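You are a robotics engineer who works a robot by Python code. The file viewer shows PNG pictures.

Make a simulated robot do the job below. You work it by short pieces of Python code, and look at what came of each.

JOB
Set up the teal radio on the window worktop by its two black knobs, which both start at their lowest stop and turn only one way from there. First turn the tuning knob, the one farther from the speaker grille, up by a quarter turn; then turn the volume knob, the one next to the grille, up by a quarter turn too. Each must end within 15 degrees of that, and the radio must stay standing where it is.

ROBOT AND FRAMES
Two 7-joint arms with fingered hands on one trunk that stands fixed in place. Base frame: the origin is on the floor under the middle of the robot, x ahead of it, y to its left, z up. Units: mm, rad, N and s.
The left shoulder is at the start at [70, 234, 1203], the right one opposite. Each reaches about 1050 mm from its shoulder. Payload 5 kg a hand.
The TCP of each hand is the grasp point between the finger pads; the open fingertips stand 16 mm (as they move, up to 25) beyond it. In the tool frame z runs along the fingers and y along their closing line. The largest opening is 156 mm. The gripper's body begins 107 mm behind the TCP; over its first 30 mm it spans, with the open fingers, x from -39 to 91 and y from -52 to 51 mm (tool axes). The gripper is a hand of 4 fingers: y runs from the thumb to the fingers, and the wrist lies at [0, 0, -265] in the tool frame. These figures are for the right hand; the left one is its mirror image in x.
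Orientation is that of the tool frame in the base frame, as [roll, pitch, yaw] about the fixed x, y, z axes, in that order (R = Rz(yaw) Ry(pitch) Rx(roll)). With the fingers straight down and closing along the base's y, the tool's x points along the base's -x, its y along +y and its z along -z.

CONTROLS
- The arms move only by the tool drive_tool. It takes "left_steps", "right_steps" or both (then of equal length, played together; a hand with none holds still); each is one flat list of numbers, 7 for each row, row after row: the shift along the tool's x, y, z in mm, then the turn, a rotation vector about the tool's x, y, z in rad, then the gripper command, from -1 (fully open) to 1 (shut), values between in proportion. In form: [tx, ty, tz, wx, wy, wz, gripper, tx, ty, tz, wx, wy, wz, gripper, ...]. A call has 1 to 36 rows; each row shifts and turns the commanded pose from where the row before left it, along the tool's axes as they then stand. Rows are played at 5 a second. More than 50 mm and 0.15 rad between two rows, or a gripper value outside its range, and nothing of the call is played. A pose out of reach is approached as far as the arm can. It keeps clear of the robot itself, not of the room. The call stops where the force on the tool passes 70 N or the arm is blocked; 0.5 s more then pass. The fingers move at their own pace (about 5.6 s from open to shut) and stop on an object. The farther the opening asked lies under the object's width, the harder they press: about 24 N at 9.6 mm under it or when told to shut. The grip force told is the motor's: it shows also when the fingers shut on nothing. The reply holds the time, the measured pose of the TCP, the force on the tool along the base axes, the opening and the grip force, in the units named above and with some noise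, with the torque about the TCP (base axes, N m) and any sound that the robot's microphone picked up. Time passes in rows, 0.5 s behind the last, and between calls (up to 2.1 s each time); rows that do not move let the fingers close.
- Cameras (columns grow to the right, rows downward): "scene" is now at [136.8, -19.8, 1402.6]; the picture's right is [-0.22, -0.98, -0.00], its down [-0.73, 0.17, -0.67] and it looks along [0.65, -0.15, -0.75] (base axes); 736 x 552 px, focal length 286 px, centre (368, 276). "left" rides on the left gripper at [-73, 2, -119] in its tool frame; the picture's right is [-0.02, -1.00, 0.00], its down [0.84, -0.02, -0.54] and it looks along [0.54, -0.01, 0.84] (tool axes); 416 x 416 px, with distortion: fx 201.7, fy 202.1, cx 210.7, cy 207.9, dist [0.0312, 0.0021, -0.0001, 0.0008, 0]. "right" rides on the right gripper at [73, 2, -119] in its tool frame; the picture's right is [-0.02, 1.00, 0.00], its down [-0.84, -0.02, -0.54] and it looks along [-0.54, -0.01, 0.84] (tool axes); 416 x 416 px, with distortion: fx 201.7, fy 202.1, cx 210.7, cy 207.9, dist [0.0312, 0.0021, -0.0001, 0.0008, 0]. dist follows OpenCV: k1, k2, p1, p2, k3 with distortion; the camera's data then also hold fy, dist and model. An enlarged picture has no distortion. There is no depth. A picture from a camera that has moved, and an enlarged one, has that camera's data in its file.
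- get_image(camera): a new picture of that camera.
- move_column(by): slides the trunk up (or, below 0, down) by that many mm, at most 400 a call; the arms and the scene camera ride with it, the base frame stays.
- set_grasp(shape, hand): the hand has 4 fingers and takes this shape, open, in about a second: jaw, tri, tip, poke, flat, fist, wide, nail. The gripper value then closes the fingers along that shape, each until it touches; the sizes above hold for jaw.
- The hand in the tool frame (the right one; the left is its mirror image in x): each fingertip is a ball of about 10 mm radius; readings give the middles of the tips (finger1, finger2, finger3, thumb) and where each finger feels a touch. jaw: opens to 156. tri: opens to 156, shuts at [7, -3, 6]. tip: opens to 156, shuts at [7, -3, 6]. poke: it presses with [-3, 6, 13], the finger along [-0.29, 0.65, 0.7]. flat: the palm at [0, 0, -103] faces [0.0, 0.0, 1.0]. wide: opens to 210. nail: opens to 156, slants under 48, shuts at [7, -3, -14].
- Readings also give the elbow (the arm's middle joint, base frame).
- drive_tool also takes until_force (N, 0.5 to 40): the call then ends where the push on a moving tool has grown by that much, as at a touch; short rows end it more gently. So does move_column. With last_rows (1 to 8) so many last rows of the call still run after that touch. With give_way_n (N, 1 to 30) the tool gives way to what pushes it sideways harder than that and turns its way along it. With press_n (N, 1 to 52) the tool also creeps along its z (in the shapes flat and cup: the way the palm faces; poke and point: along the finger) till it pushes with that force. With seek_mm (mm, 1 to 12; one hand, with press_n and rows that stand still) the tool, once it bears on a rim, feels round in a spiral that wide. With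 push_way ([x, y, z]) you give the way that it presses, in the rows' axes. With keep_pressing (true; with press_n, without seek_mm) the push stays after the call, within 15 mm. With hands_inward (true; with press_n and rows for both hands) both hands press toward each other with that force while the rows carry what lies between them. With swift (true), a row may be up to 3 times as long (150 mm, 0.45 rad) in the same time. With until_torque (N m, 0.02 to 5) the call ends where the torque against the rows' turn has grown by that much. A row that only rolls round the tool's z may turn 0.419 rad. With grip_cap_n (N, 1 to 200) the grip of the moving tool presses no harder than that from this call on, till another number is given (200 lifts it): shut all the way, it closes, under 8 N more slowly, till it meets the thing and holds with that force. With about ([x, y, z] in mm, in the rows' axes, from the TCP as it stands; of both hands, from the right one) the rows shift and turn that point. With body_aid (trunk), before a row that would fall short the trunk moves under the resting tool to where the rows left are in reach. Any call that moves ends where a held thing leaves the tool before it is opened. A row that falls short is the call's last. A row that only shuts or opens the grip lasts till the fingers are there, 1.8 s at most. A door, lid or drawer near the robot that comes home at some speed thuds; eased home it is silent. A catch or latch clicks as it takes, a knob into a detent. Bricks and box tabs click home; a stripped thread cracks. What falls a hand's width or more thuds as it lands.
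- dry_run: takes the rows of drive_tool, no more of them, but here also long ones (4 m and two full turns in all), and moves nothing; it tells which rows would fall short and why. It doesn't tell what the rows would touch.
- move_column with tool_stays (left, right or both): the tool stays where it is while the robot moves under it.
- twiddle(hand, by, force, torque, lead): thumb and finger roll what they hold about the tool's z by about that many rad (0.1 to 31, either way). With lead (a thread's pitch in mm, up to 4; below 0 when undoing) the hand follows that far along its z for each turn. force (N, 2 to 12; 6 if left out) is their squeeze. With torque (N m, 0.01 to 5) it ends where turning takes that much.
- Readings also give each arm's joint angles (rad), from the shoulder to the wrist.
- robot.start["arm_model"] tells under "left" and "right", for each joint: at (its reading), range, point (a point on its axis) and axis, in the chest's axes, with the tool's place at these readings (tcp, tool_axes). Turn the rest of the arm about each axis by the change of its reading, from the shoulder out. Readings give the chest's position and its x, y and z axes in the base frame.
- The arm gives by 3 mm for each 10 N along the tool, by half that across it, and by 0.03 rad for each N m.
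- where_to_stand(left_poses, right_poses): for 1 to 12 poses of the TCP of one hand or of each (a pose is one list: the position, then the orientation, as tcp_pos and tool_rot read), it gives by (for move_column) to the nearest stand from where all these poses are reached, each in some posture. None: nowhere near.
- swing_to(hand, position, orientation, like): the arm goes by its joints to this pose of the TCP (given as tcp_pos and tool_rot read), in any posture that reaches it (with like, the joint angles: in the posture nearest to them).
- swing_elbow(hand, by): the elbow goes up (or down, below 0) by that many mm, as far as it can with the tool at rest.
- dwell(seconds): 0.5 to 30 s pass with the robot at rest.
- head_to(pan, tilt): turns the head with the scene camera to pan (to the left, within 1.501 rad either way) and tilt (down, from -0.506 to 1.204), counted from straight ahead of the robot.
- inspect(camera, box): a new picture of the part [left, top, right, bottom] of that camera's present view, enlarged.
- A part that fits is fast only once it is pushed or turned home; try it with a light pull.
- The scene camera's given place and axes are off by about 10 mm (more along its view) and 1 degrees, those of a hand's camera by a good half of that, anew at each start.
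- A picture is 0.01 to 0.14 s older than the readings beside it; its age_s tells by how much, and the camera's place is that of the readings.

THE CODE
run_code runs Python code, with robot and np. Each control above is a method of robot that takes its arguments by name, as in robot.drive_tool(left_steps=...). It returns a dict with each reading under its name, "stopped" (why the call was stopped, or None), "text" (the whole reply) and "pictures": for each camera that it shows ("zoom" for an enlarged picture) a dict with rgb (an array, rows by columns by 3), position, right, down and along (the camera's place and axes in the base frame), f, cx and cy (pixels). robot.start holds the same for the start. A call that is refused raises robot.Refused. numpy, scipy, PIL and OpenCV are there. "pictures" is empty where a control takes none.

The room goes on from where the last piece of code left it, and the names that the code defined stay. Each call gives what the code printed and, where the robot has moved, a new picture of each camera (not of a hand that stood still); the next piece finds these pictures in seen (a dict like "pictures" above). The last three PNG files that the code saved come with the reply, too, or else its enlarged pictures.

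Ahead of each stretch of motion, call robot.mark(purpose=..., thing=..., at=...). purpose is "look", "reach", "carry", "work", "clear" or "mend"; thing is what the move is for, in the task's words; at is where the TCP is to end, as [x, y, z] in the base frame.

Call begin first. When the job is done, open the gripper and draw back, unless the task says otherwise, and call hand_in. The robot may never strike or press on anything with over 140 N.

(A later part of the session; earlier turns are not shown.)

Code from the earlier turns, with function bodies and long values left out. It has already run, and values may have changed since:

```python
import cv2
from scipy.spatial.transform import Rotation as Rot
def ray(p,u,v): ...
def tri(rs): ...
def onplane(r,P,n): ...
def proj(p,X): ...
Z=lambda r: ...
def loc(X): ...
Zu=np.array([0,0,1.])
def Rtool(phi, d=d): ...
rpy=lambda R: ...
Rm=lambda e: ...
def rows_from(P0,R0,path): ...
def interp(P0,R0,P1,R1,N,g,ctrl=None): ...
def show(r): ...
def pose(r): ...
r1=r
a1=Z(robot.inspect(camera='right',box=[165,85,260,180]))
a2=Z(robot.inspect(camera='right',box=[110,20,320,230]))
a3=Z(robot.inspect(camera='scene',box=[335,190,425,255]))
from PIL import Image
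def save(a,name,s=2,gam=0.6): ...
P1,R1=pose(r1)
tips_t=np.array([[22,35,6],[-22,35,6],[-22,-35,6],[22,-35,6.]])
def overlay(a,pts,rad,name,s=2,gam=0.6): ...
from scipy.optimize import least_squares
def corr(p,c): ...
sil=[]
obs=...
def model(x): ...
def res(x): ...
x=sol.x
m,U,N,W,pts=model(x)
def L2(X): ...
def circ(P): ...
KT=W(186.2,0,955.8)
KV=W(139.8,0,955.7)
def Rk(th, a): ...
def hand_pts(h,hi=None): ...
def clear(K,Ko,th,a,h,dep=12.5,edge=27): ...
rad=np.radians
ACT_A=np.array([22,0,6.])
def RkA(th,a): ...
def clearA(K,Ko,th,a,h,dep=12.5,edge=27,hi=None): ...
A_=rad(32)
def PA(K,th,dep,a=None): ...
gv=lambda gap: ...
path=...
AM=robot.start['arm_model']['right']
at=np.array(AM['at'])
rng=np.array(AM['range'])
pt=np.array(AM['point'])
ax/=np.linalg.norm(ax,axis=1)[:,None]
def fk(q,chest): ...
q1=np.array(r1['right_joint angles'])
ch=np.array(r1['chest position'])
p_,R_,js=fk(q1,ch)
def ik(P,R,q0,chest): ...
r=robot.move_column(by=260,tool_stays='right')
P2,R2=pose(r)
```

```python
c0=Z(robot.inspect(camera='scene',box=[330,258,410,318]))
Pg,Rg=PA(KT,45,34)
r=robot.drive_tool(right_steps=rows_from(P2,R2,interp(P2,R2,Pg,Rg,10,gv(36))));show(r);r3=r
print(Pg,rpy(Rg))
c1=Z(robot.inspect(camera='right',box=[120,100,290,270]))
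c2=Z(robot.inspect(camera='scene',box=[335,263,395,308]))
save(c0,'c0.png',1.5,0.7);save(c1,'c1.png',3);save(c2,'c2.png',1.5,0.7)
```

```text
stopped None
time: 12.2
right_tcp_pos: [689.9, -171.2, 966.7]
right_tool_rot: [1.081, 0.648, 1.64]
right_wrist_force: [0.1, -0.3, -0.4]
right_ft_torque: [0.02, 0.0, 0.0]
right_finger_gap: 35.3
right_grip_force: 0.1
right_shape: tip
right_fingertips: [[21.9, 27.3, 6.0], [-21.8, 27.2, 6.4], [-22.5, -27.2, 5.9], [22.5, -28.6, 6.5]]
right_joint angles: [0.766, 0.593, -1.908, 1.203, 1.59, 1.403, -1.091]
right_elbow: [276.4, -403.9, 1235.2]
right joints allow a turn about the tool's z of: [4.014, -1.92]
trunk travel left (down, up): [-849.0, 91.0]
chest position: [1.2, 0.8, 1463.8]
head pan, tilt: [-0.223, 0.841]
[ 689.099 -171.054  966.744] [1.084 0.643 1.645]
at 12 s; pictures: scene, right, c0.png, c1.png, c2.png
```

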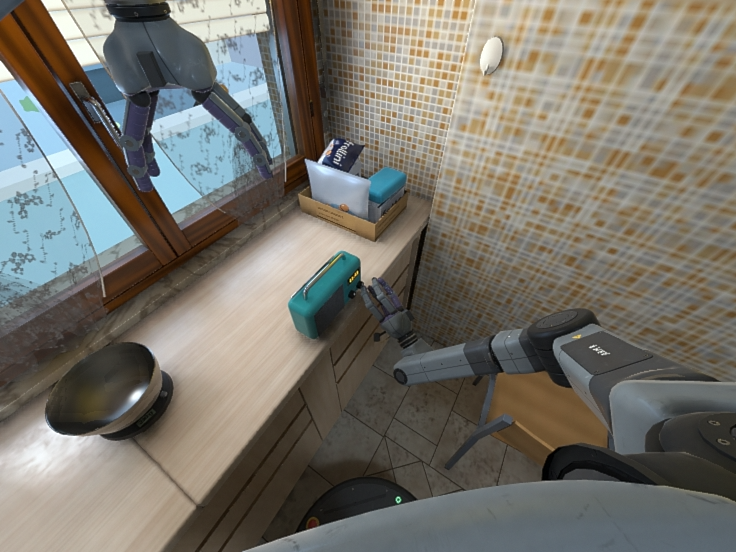

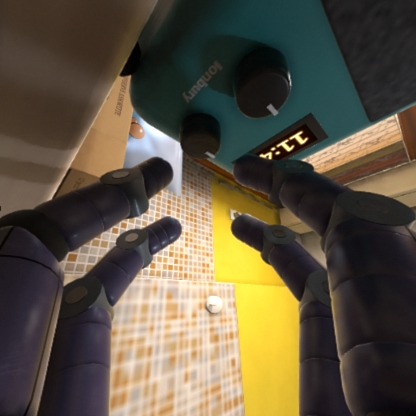

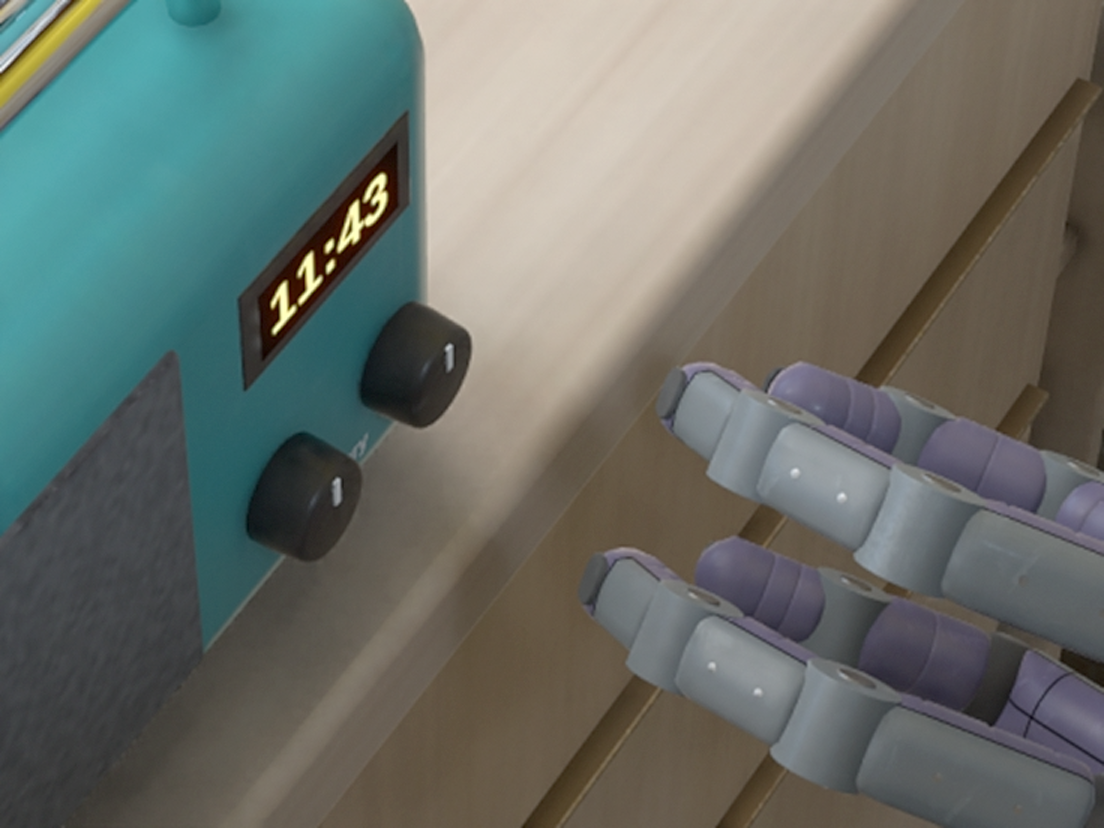

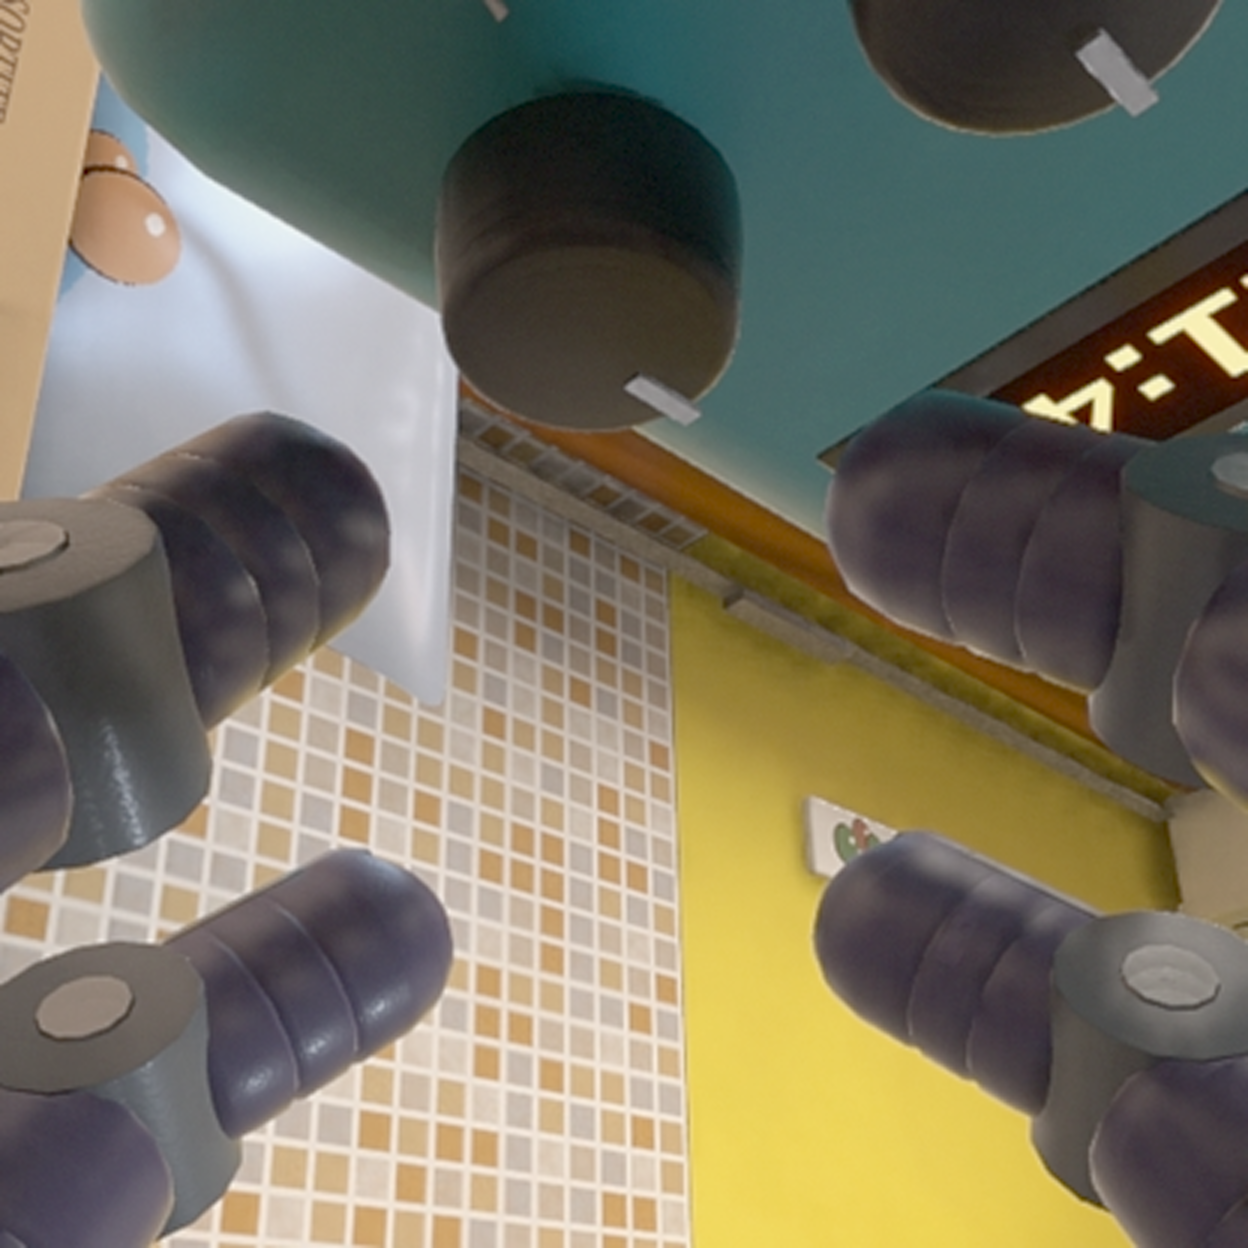

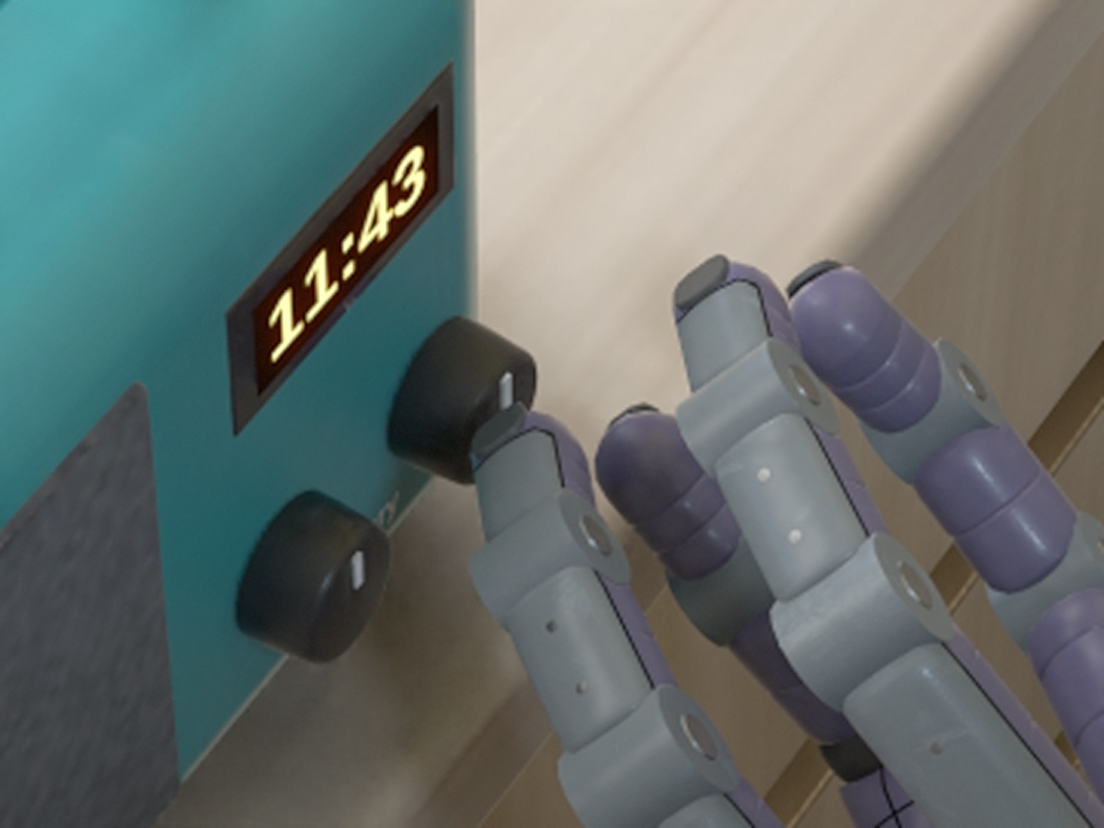

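```python
P3,R3=pose(r3)
tips2=[P2+R2@t for t in tips_t]
tips3=[P3+R3@np.array(t) for t in [[22,27.7,6],[-22,27.7,6],[-22,-27.7,6],[22,-27.7,6.]]]
sil2=list(sil);obs2=list(obs)
for i,pp in enumerate([[(827,520),(853,438),(935,390),(862,592)],[(814,935),(840,868),(905,832),(850,1005)],[(453,945),(425,882),(352,848),(425,1008)],[(390,535),(358,457),(268,412),(360,608)]]):
    for a,b in pp: sil2.append((c1,a/3,b/3,tips3[i],1))
for i,pp in enumerate([[(581,595),(622,547),(595,620)],[(658,410),(700,362),(672,436)],[(803,362),(775,380)],[(733,537),(696,575),(706,551)]]):
    for a,b in pp: sil2.append((c0,a/1.5,b/1.5,tips2[i],0))
for i,pp in enumerate([[(472,460),(530,410),(577,440)],[(675,312),(730,260),(777,288)],[(790,310),(838,264),(875,285)],[(595,462),(640,411),(606,430)]]):
    for a,b in pp: sil2.append((c2,a/1.5,b/1.5,tips3[i],0))
for k,(a,b) in dict(tun_mark_top=(693,417),tun_mark_bot=(632,382),vol_mark_top=(1147,107),vol_mark_bot=(1089,45)).items(): obs2.append((k,c1,a/3,b/3,1))
for k,(a,b) in dict(tun_mark_top=(451,346),tun_mark_bot=(450,369),vol_mark_top=(338,479),vol_mark_bot=(338,503),disp_bl=(246,390),disp_br=(409,205),disp_tr=(409,112),disp_tl=(239,299),gr_br=(203,655),gr_tr=(176,349)).items(): obs2.append((k,c0,a/1.5,b/1.5,0))
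for k,(a,b) in dict(tun_mark_top=(508,375),vol_mark_top=(358,554),vol_mark_bot=(359,586),disp_bl=(236,436),disp_br=(453,188),disp_tr=(453,62),disp_tl=(227,315),gr_br=(180,788),gr_tr=(143,380)).items(): obs2.append((k,c2,a/1.5,b/1.5,0))
obs2.append(('disp_br',c1,816/3,459/3,1))
views={}
for o in [s[0] for s in sil2]+[o[1] for o in obs2]: views.setdefault(tuple(np.round(o['position'])),len(views))
vid=lambda p:views[tuple(np.round(p['position']))]
rims=[(a1,a/2,b/2,'uv','f',1) for a,b in [(688,300),(553,417),(468,377),(610,404),(500,402)]]+[(a1,a/2,b/2,'ut','f',1) for a,b in [(140,610),(262,723),(178,690),(365,668),(305,716)]]
rims+=[(c1,a/3,b/3,'ut','f',1) for a,b in [(452,355),(500,408),(585,432),(720,385),(738,340)]]+[(c1,a/3,b/3,'uv','f',1) for a,b in [(880,72),(930,118),(1000,135),(1080,121),(1190,48)]]
rims+=[(c1,a/3,b/3,'ut','b',1) for a,b in [(455,155),(520,106),(590,91),(670,110),(725,160)]]+[(a1,a/2,b/2,'ut','b',1) for a,b in [(265,448),(335,475),(200,470)]]
rims+=[(c2,a/1.5,b/1.5,'uv','b',0) for a,b in [(236,610),(252,553),(285,505)]]+[(c2,a/1.5,b/1.5,'ut','b',0) for a,b in [(387,432),(403,378),(435,329)]]+[(c2,a/1.5,b/1.5,'uv','f',0) for a,b in [(390,555),(375,607),(345,650)]]
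nv=len(views)
def res2(x):
    c=[x[:6],x[6:12]];m,uu,nn,W,pts=model(x[:28]);zc,rf,rb=x[28:31];dv=x[31:].reshape(nv,3);e=[]
    e+=list(c[0]/[7,7,12,.012,.012,.012]);e+=list(c[1]/[4,4,7,.007,.007,.007]);e.append((m['rt']-10)/0.5);e+=list(dv.ravel()/0.4)
    cache={}
    def RR(p,ci,a,b):
        if id(p) not in cache: cache[id(p)]=corr(p,c[ci]+np.r_[dv[vid(p)],0,0,0])
        return ray(cache[id(p)],a,b)
    for p,a,b,X,ci in sil2:
        o,dd=RR(p,ci,a,b);e.append((np.linalg.norm(np.cross(X-o,dd))-m['rt'])/0.7)
    for k,p,a,b,ci in obs2:
        o,dd=RR(p,ci,a,b);e+=list(np.cross(pts[k]-o,dd)/(0.3 if 'mark' in k else 0.6))
    for p,a,b,k,fb,ci in rims:
        C=W(m[k],m['L']-2 if fb=='f' else 0,zc);X=onplane(RR(p,ci,a,b),C,nn);e.append((np.linalg.norm(X-C)-(rf if fb=='f' else rb))/0.6)
    return np.array(e)
y0=np.r_[x,955.8,12.8,13.5,np.zeros(3*nv)]
sol2=least_squares(res2,y0,x_scale=np.r_[[1,1,1,.002,.002,.002]*2,[.002],np.ones(len(y0)-13)]);y=sol2.x
m2,U2,N2,W2,pts2=model(y[:28]);print(y[:6],y[6:12],'rms',np.sqrt(np.mean(sol2.fun**2)),y[28:31],y[31:]);print({k:round(float(v),2) for k,v in m2.items()},np.degrees(m2['yaw']))
print('KT',L2(KT),'->',L2(W2(m2['ut'],0,y[28])),'KV',L2(KV),'->',L2(W2(m2['uv'],0,y[28])))
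print('pinch centre',L2(P3+R3@ACT_A))
c3=Z(robot.inspect(camera='right',box=[0,0,300,300]));save(c3,'c3.png',2.5)
```

```text
[ 4.399  5.162 -7.361 -0.     0.003 -0.01 ] [ 2.569 -1.886  9.042  0.001  0.006  0.01 ] rms 0.617535366969789 [955.017  12.912  13.198] [-0.518  0.003  0.076  1.016 -0.062 -0.166 -0.319 -0.316 -0.056 -0.473
  0.04   0.12   0.121  0.076  0.043  0.213  0.257  0.005]
{'yaw': -0.78, 'n0': 45.68, 'uv': 141.1, 'ut': 187.88, 'zt': 967.98, 'zb': 959.95, 'L': 16.79, 'dl': 131.11, 'dr': 196.76, 'db': 998.73, 'dt': 1029.66, 'gl': -22.14, 'gr': 108.03, 'gb': 928.24, 'gt': 1035.69, 'rt': 9.51} -44.49531073700045
KT [186.2  -0.  955.8] -> [187.704  -0.771 955.017] KV [139.8  -0.  955.7] -> [140.922  -0.95  955.017]
pinch centre [186.991  33.526 955.671]
at 12 s; pictures: c3.png
```

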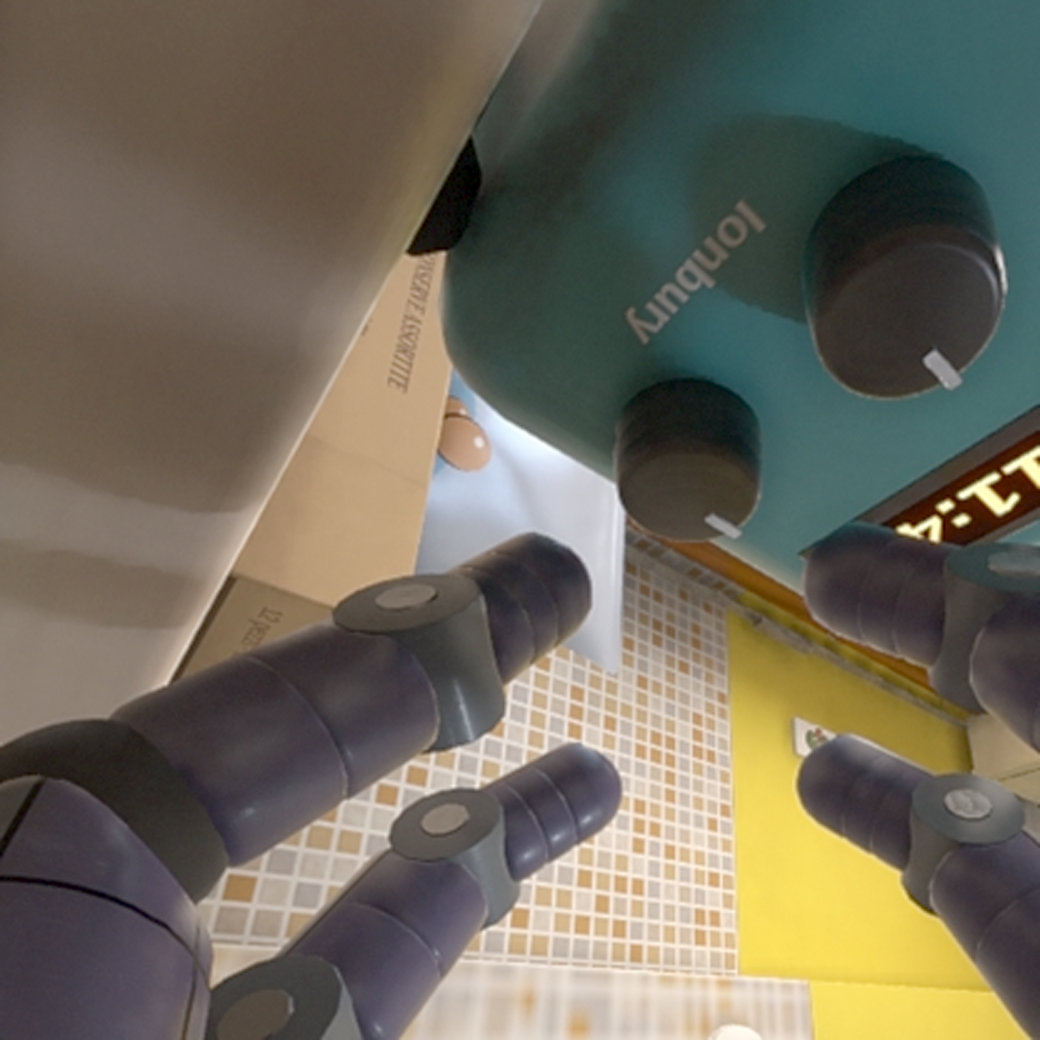

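```python
m,U,N,W,pts=m2,U2,N2,W2,pts2;cs,cr=y[:6],y[6:12]
KT=W(m['ut'],0,y[28]);KV=W(m['uv'],0,y[28])
for dn in (15,20,25,30): print(dn,L2(onplane(ray(corr(c3,cr),300/2.5,440/2.5),W(0,dn,0),N)),L2(onplane(ray(corr(c0,cs),500/1.5,585/1.5),W(0,dn,0),N)),L2(onplane(ray(corr(a3,cs),500/1.5,587/1.5),W(0,dn,0),N)))
print(L2(onplane(ray(corr(a2,cr),142/2,387/2),W(0,-12,0),N)))
Pg,Rg=PA(KT,45,12.3)
r=robot.drive_tool(right_steps=rows_from(P3,R3,interp(P3,R3,Pg,Rg,8,gv(36))),until_force=4);show(r);r4=r
P4,R4=pose(r);print('pinch',L2(P4+R4@ACT_A),L2(KT))
d1=Z(robot.inspect(camera='right',box=[130,90,290,250]))
d2=Z(robot.inspect(camera='scene',box=[335,263,395,308]))
save(d1,'c1.png',2.5);save(d2,'c2.png',1.5,0.7)
```

```text
15 [220.566  15.    899.741] [213.256  15.    846.641] [264.379  15.    847.119]
20 [214.634  20.    899.047] [205.215  20.    859.251] [255.549  20.    855.734]
25 [208.703  25.    898.353] [197.175  25.    871.862] [246.719  25.    864.349]
30 [202.771  30.    897.658] [189.134  30.    884.472] [237.889  30.    872.964]
[200.827 -12.    901.042]
stopped None
time: 14.2
right_tcp_pos: [704.3, -157.1, 966.2]
right_tool_rot: [1.09, 0.645, 1.647]
right_wrist_force: [0.6, -1.3, 0.6]
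right_ft_torque: [0.01, -0.01, 0.06]
right_finger_gap: 35.3
right_grip_force: 0.0
right_shape: tip
right_fingertips: [[21.9, 27.3, 6.0], [-21.8, 27.2, 6.4], [-22.5, -27.2, 5.9], [22.5, -28.6, 6.5]]
right_joint angles: [0.766, 0.552, -1.887, 1.159, 1.599, 1.372, -1.086]
right_elbow: [280.9, -390.0, 1230.9]
right joints allow a turn about the tool's z of: [4.014, -1.92]
trunk travel left (down, up): [-849.0, 91.0]
chest position: [1.3, 0.7, 1463.8]
head pan, tilt: [-0.223, 0.841]
pinch [187.586  14.204 955.191] [187.88    0.    955.017]
at 14 s; pictures: scene, right, c1.png, c2.png
```

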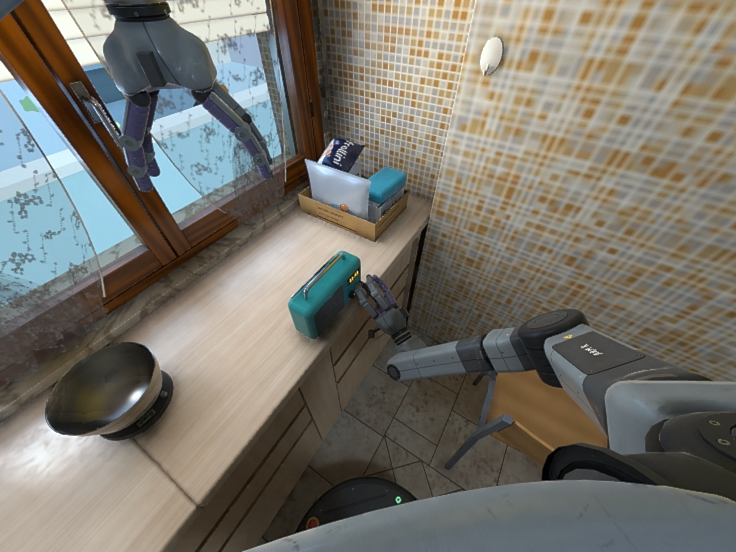

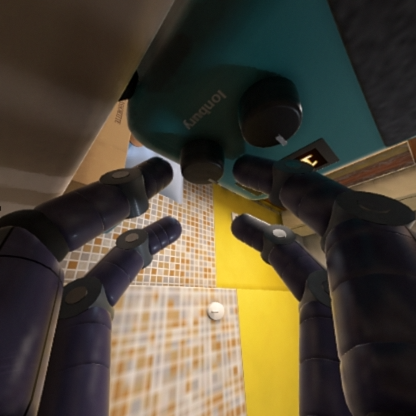

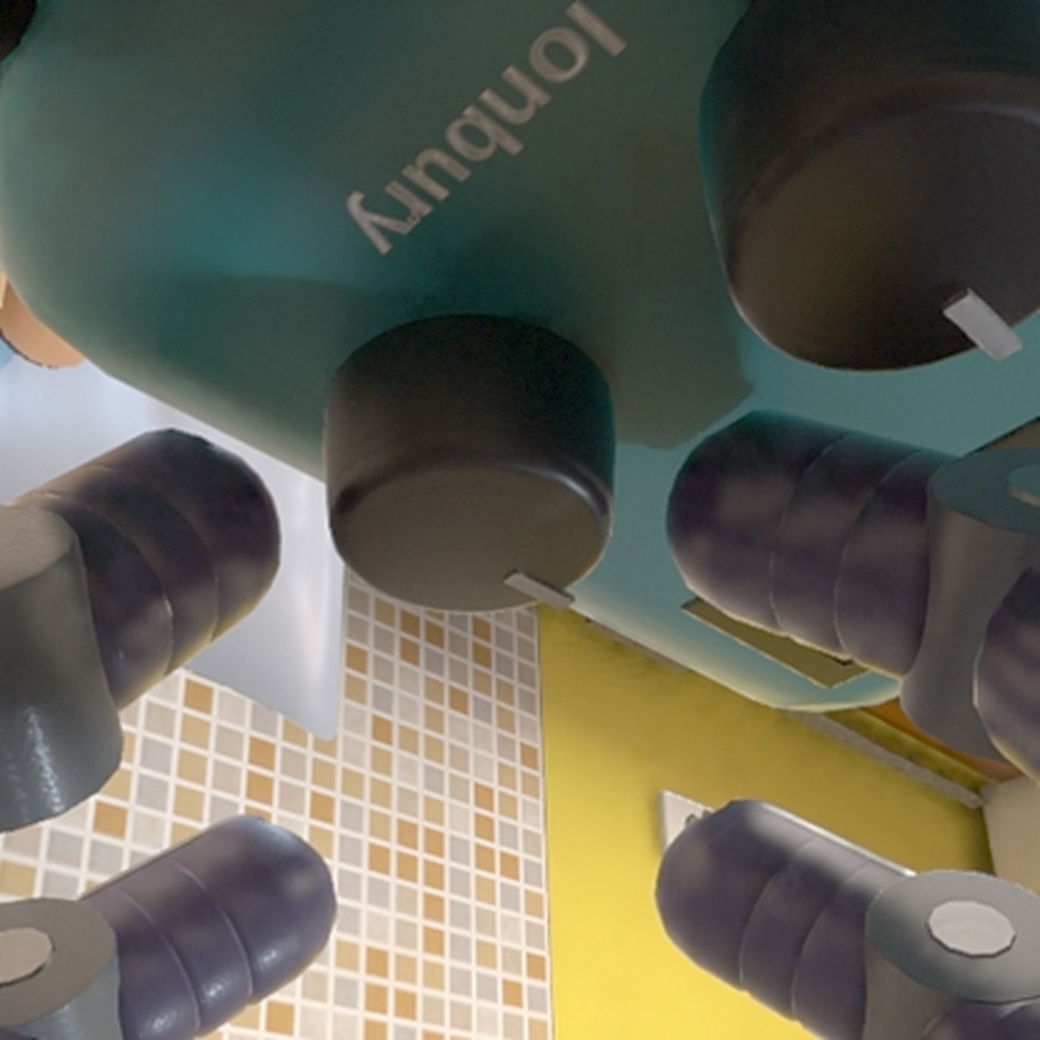

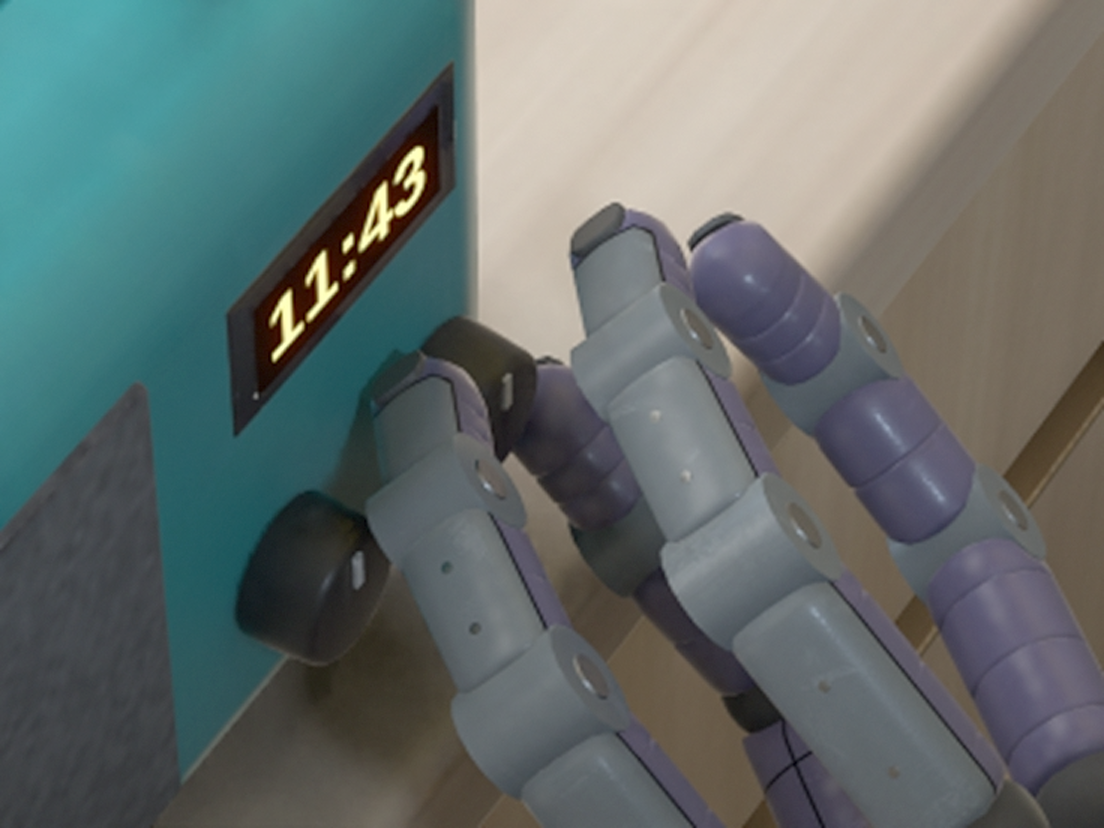

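```python
g=robot.get_image(camera='right');print(g.keys());print(g['text'])
print(r4['pictures'].keys())
for p in (seen['right'],d1,g['pictures']['right']): print(p['position'],p['position']-(c1['position']),L2(p['position']))
def ov_knobs(a,c,name,s=2.5,P=None,R=None,h=27.7,gam=0.6):
    q=corr(a,c);im=cv2.resize((255*(a['rgb']/255.)**gam).astype(np.uint8),None,fx=s,fy=s,interpolation=cv2.INTER_CUBIC)
    for K in (KT,KV):
        for dn,col in ((0,(255,0,0)),(14.8,(255,255,0))):
            cc=np.array([proj(q,K+N*dn+13*(np.cos(t)*U+np.sin(t)*Zu))*s for t in np.linspace(0,2*np.pi,50)])
            cv2.polylines(im,[np.round(cc).astype(np.int32)],True,col,1)
    if P is not None:
        e=[tuple(np.round(proj(q,P+R@[22,sg*h,6])*s).astype(int)) for sg in (-1,0,1)]
        cv2.line(im,e[0],e[2],(0,255,0),1)
        for k in e: cv2.circle(im,k,4,(0,255,0),1)
        for K in (KT,KV):
            for dn in (10,12,14,16): cv2.circle(im,tuple(np.round(proj(q,K+N*dn)*s).astype(int)),2,(255,0,255),-1)
    Image.fromarray(im).save(name)
ov_knobs(d1,cr,'o1.png',2.5,P4,R4)
```

```text
dict_keys(['stopped', 'text', 'taken', 'pictures'])
taken
dict_keys([])
[ 596.7 -137.5  880.3] [14.4 14.3  0.4] [108.094  92.304 880.3  ]
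[ 596.7 -137.5  880.3] [14.4 14.3  0.4] [108.094  92.304 880.3  ]
[ 596.7 -137.5  880.3] [14.4 14.3  0.4] [108.094  92.304 880.3  ]
at 14 s; pictures: o1.png
```

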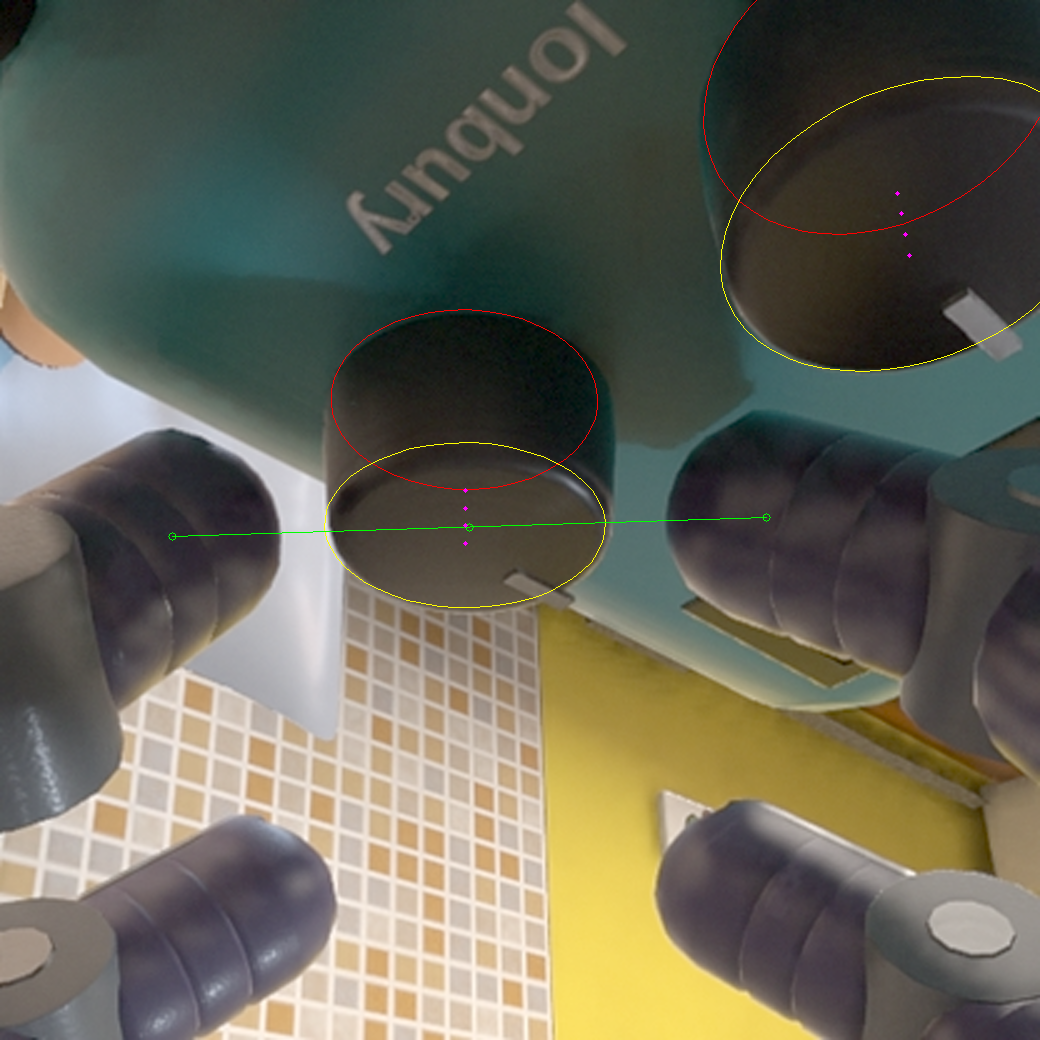

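```python
P5=P4-N*2.2
r=robot.drive_tool(right_steps=rows_from(P4,R4,[(P5,R4,gv(36)),(P5,R4,gv(16)),(P5,R4,gv(16)),(P5,R4,gv(16))]),grip_cap_n=12);show(r);r5=r
P5,R5=pose(r);print('pinch',L2(P5+R5@ACT_A),L2(KT))
d1=Z(robot.inspect(camera='right',box=[130,90,290,250]))
d2=Z(robot.inspect(camera='scene',box=[335,263,395,308]))
ov_knobs(d1,cr,'o1.png',2.5,P5,R5,23);save(d2,'c2.png',1.5,0.7)
```

```text
stopped None
time: 16.5
right_tcp_pos: [705.5, -154.3, 967.6]
right_tool_rot: [1.093, 0.645, 1.647]
right_wrist_force: [-0.8, -1.4, -1.8]
right_mean force: [-0.43, -0.9, -0.12]
right_ft_torque: [-0.1, 0.04, 0.0]
right_finger_gap: 20.5
right_grip_force: 8.3
right_shape: tip
right_fingertips: [[22.4, 20.0, 6.0], [-22.2, 11.7, 3.7], [-21.9, -12.0, 3.3], [22.0, -21.3, 6.4]]
right_touch: [[22.5, 12.0, 7.3], -, -, [23.1, -15.7, 8.7]]
right_joint angles: [0.768, 0.552, -1.885, 1.166, 1.599, 1.367, -1.093]
right_elbow: [280.9, -390.0, 1230.9]
right joints allow a turn about the tool's z of: [4.014, -1.92]
trunk travel left (down, up): [-849.0, 91.0]
chest position: [1.7, 0.3, 1463.8]
head pan, tilt: [-0.223, 0.841]
pinch [186.492  11.366 956.578] [187.88    0.    955.017]
at 16 s; pictures: scene, right, o1.png, c2.png
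```

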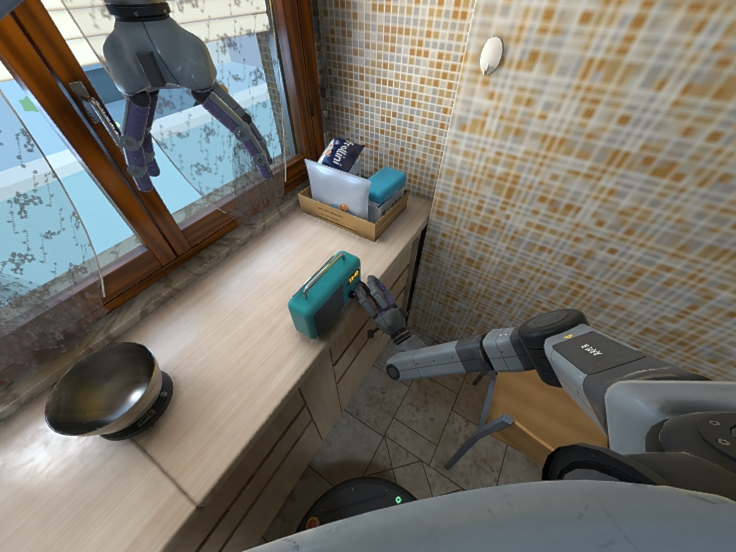

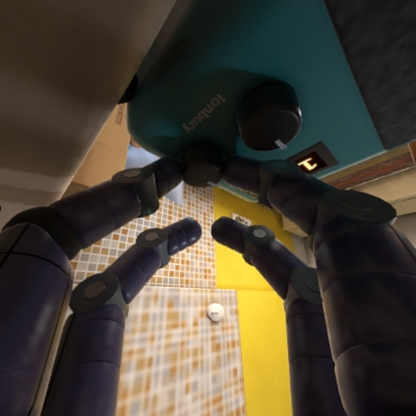

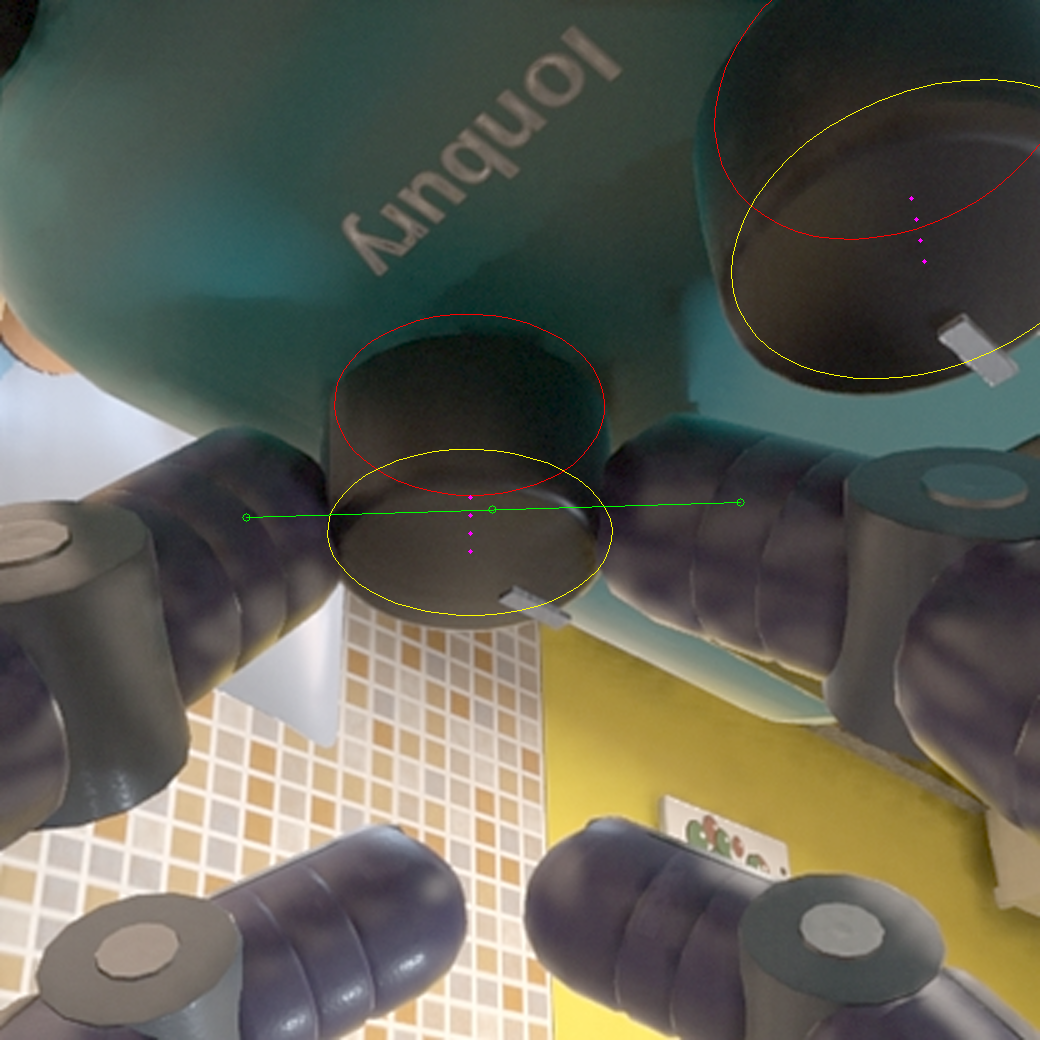

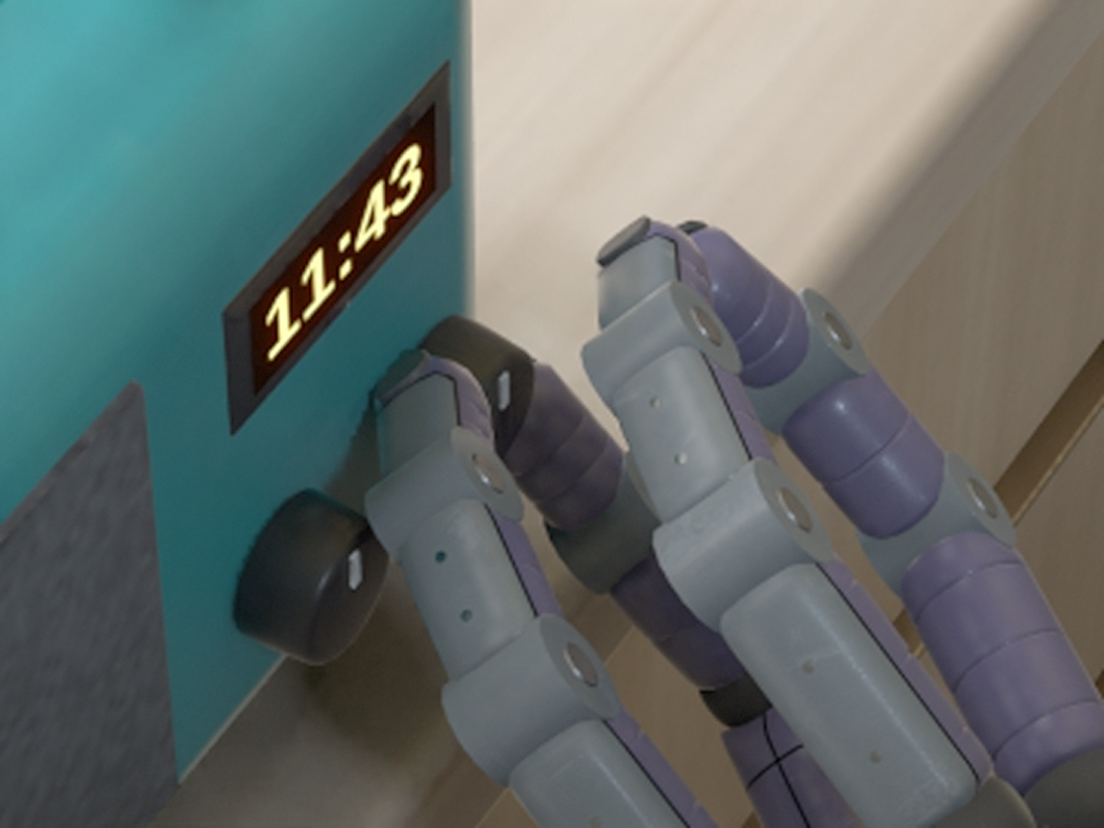

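```python
axis_t=np.array([np.sin(A_),0,np.cos(A_)])
def turn_rows(steps,g):
    return [float(v) for s in steps for v in [0,0,0,*(axis_t*rad(s)),g]]
robot.mark(purpose='work',thing='tuning knob',at=[float(a) for a in PA(KT,-45,12)[0]])
r=robot.drive_tool(right_steps=turn_rows([2,4,5,5,5,5,4],gv(16)),about=[22,-0.5,6],until_torque=0.5);show(r);r6=r
P6,R6=pose(r);print('pinch',L2(P6+R6@ACT_A),L2(KT),rpy(RkA(rad(15),A_)))
d1=Z(robot.inspect(camera='right',box=[130,90,290,250]))
d2=Z(robot.inspect(camera='scene',box=[335,263,395,308]))
ov_knobs(d1,cr,'o1.png',2.5,P6,R6,23);save(d2,'c2.png',1.5,0.7)
```

```text
stopped None
time: 18.3
right_tcp_pos: [710.3, -158.0, 959.6]
right_tool_rot: [1.429, 0.217, 1.788]
right_wrist_force: [0.3, -0.3, -1.1]
right_ft_torque: [-0.04, 0.01, 0.01]
right_finger_gap: 20.5
right_grip_force: 4.7
right_shape: tip
right_fingertips: [[22.4, 20.0, 6.0], [-22.3, 13.1, 4.8], [-22.1, -12.6, 4.0], [21.9, -20.3, 7.1]]
right_touch: [[22.9, 12.1, 6.7], -, -, [21.7, -14.1, 8.4]]
right_joint angles: [0.808, 0.695, -1.808, 1.468, 1.862, 1.154, -0.894]
right_elbow: [275.7, -432.3, 1260.7]
right joints allow a turn about the tool's z of: [3.84, -2.094]
trunk travel left (down, up): [-849.0, 91.0]
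chest position: [1.3, 0.3, 1462.0]
head pan, tilt: [-0.223, 0.841]
pinch [188.575  10.513 955.691] [187.88    0.    955.017] [1.43  0.221 1.791]
at 18 s; pictures: scene, right, o1.png, c2.png
```

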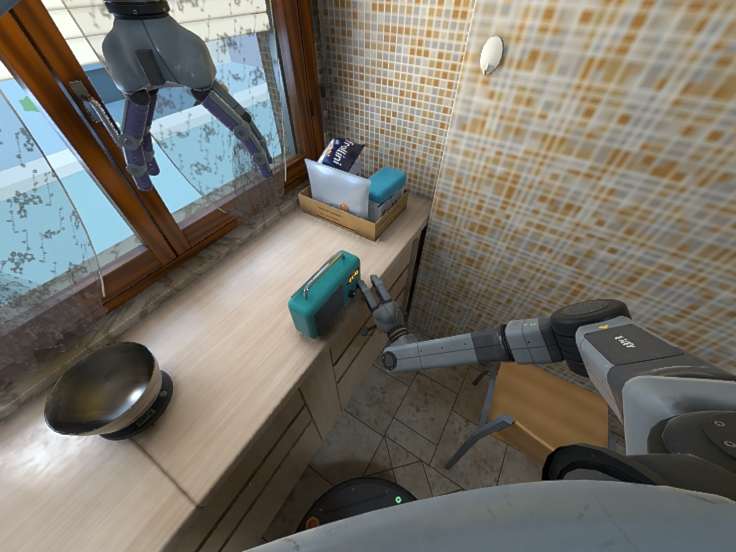

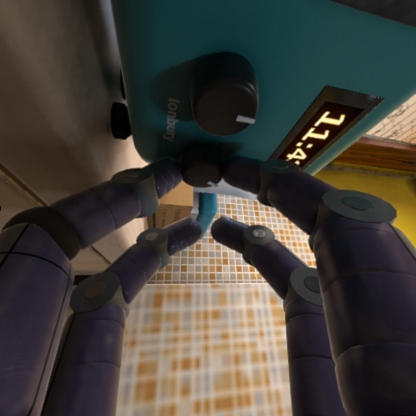

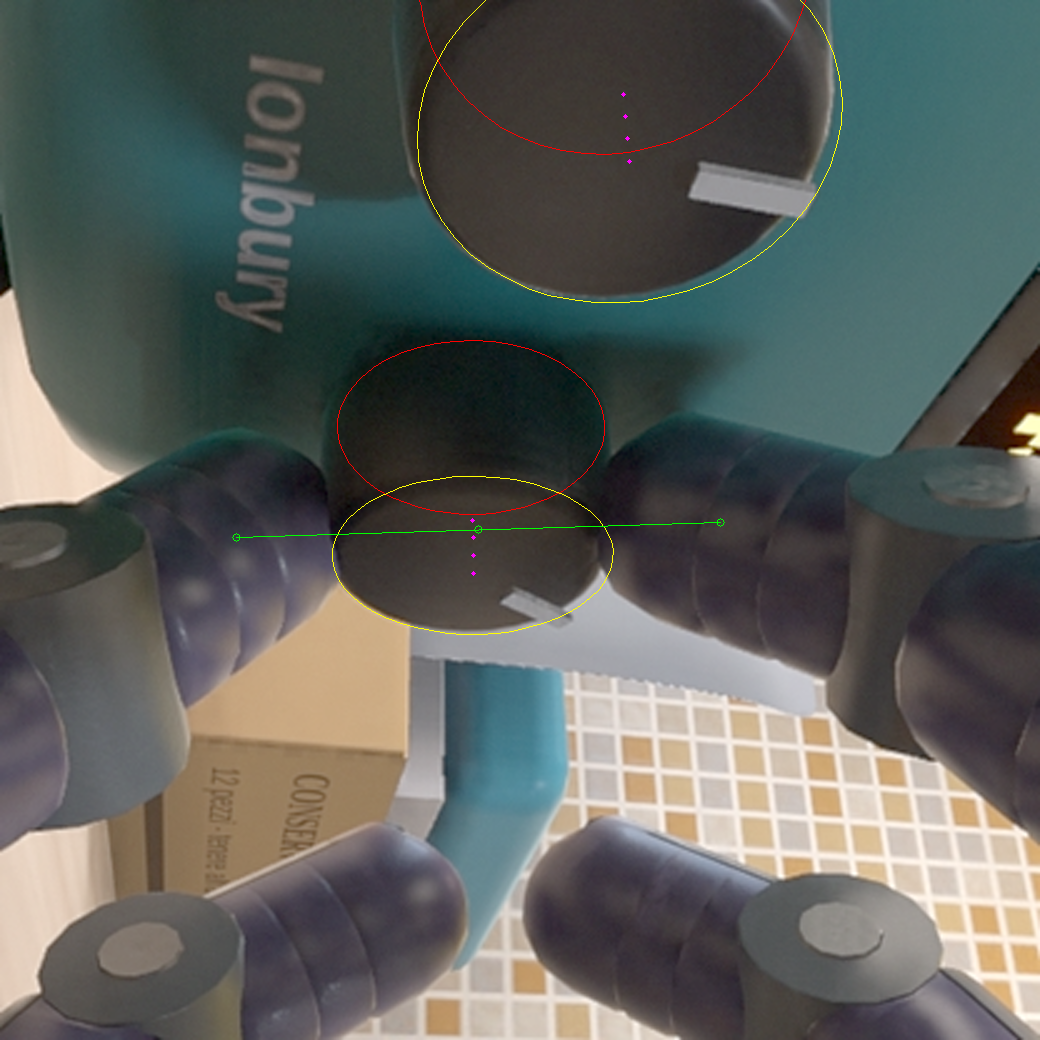

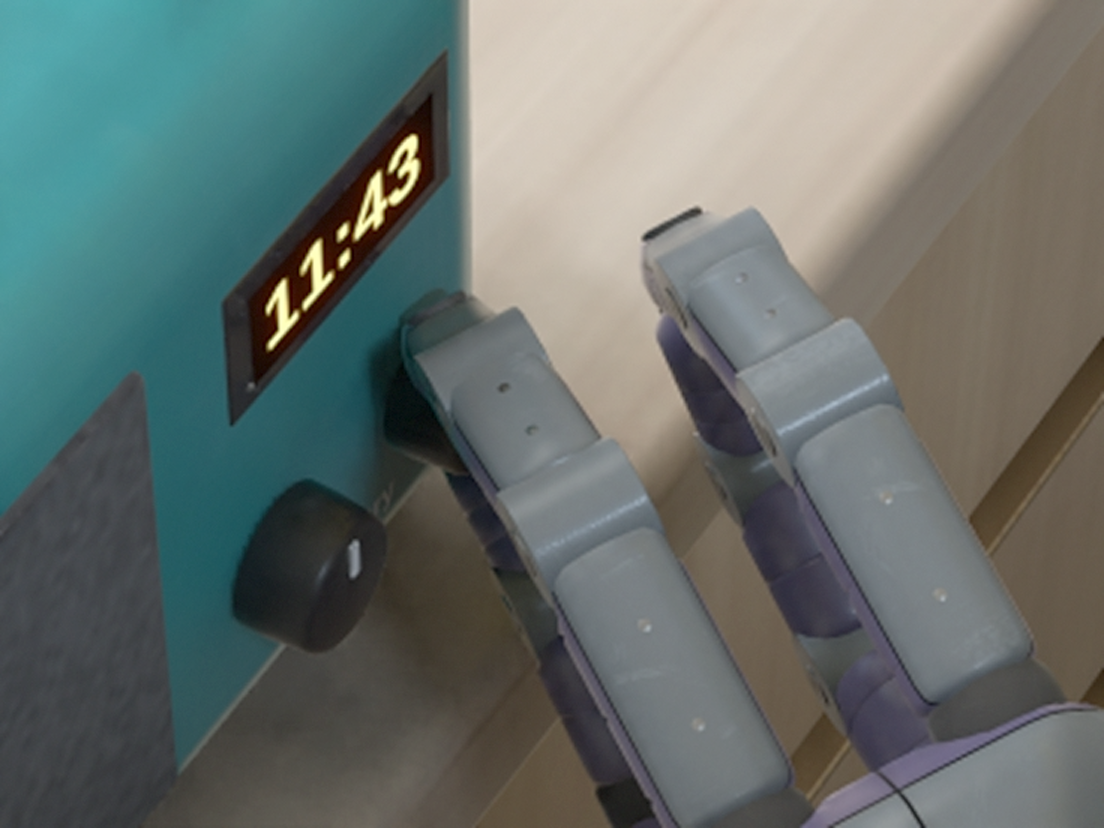

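```python
r=robot.drive_tool(right_steps=turn_rows([2,4]+[5]*10+[3,1],gv(16)),about=[22,-0.5,6],until_torque=0.5);show(r);r7=r
P7,R7=pose(r);print('pinch',L2(P7+R7@ACT_A),L2(KT),rpy(RkA(rad(-45),A_)))
d1=Z(robot.inspect(camera='right',box=[130,90,290,250]))
d2=Z(robot.inspect(camera='scene',box=[335,263,395,308]))
ov_knobs(d1,cr,'o1.png',2.5,P7,R7,23);save(d2,'c2.png',1.5,0.7)
```

```text
stopped None
time: 22.2
right_tcp_pos: [706.0, -154.6, 945.7]
right_tool_rot: [2.061, -0.643, 1.641]
right_wrist_force: [0.4, -0.8, 2.6]
right_ft_torque: [0.09, -0.07, -0.06]
right_finger_gap: 19.9
right_grip_force: 4.9
right_shape: tip
right_fingertips: [[22.0, 21.3, 7.4], [-22.3, 13.1, 4.8], [-22.1, -12.6, 4.0], [22.0, -19.8, 6.7]]
right_touch: [[22.0, 13.5, 8.3], -, -, [21.2, -13.5, 7.4]]
right_joint angles: [0.963, 0.923, -1.688, 1.726, 2.538, 0.538, -0.513]
right_elbow: [263.3, -494.8, 1323.6]
right joints allow a turn about the tool's z of: [4.189, -2.967]
trunk travel left (down, up): [-849.0, 91.0]
chest position: [0.2, -1.6, 1463.7]
head pan, tilt: [-0.223, 0.841]
heard: click
pinch [187.09   11.149 956.63 ] [187.88    0.    955.017] [ 2.058 -0.643  1.641]
at 22 s; pictures: scene, right, o1.png, c2.png
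```

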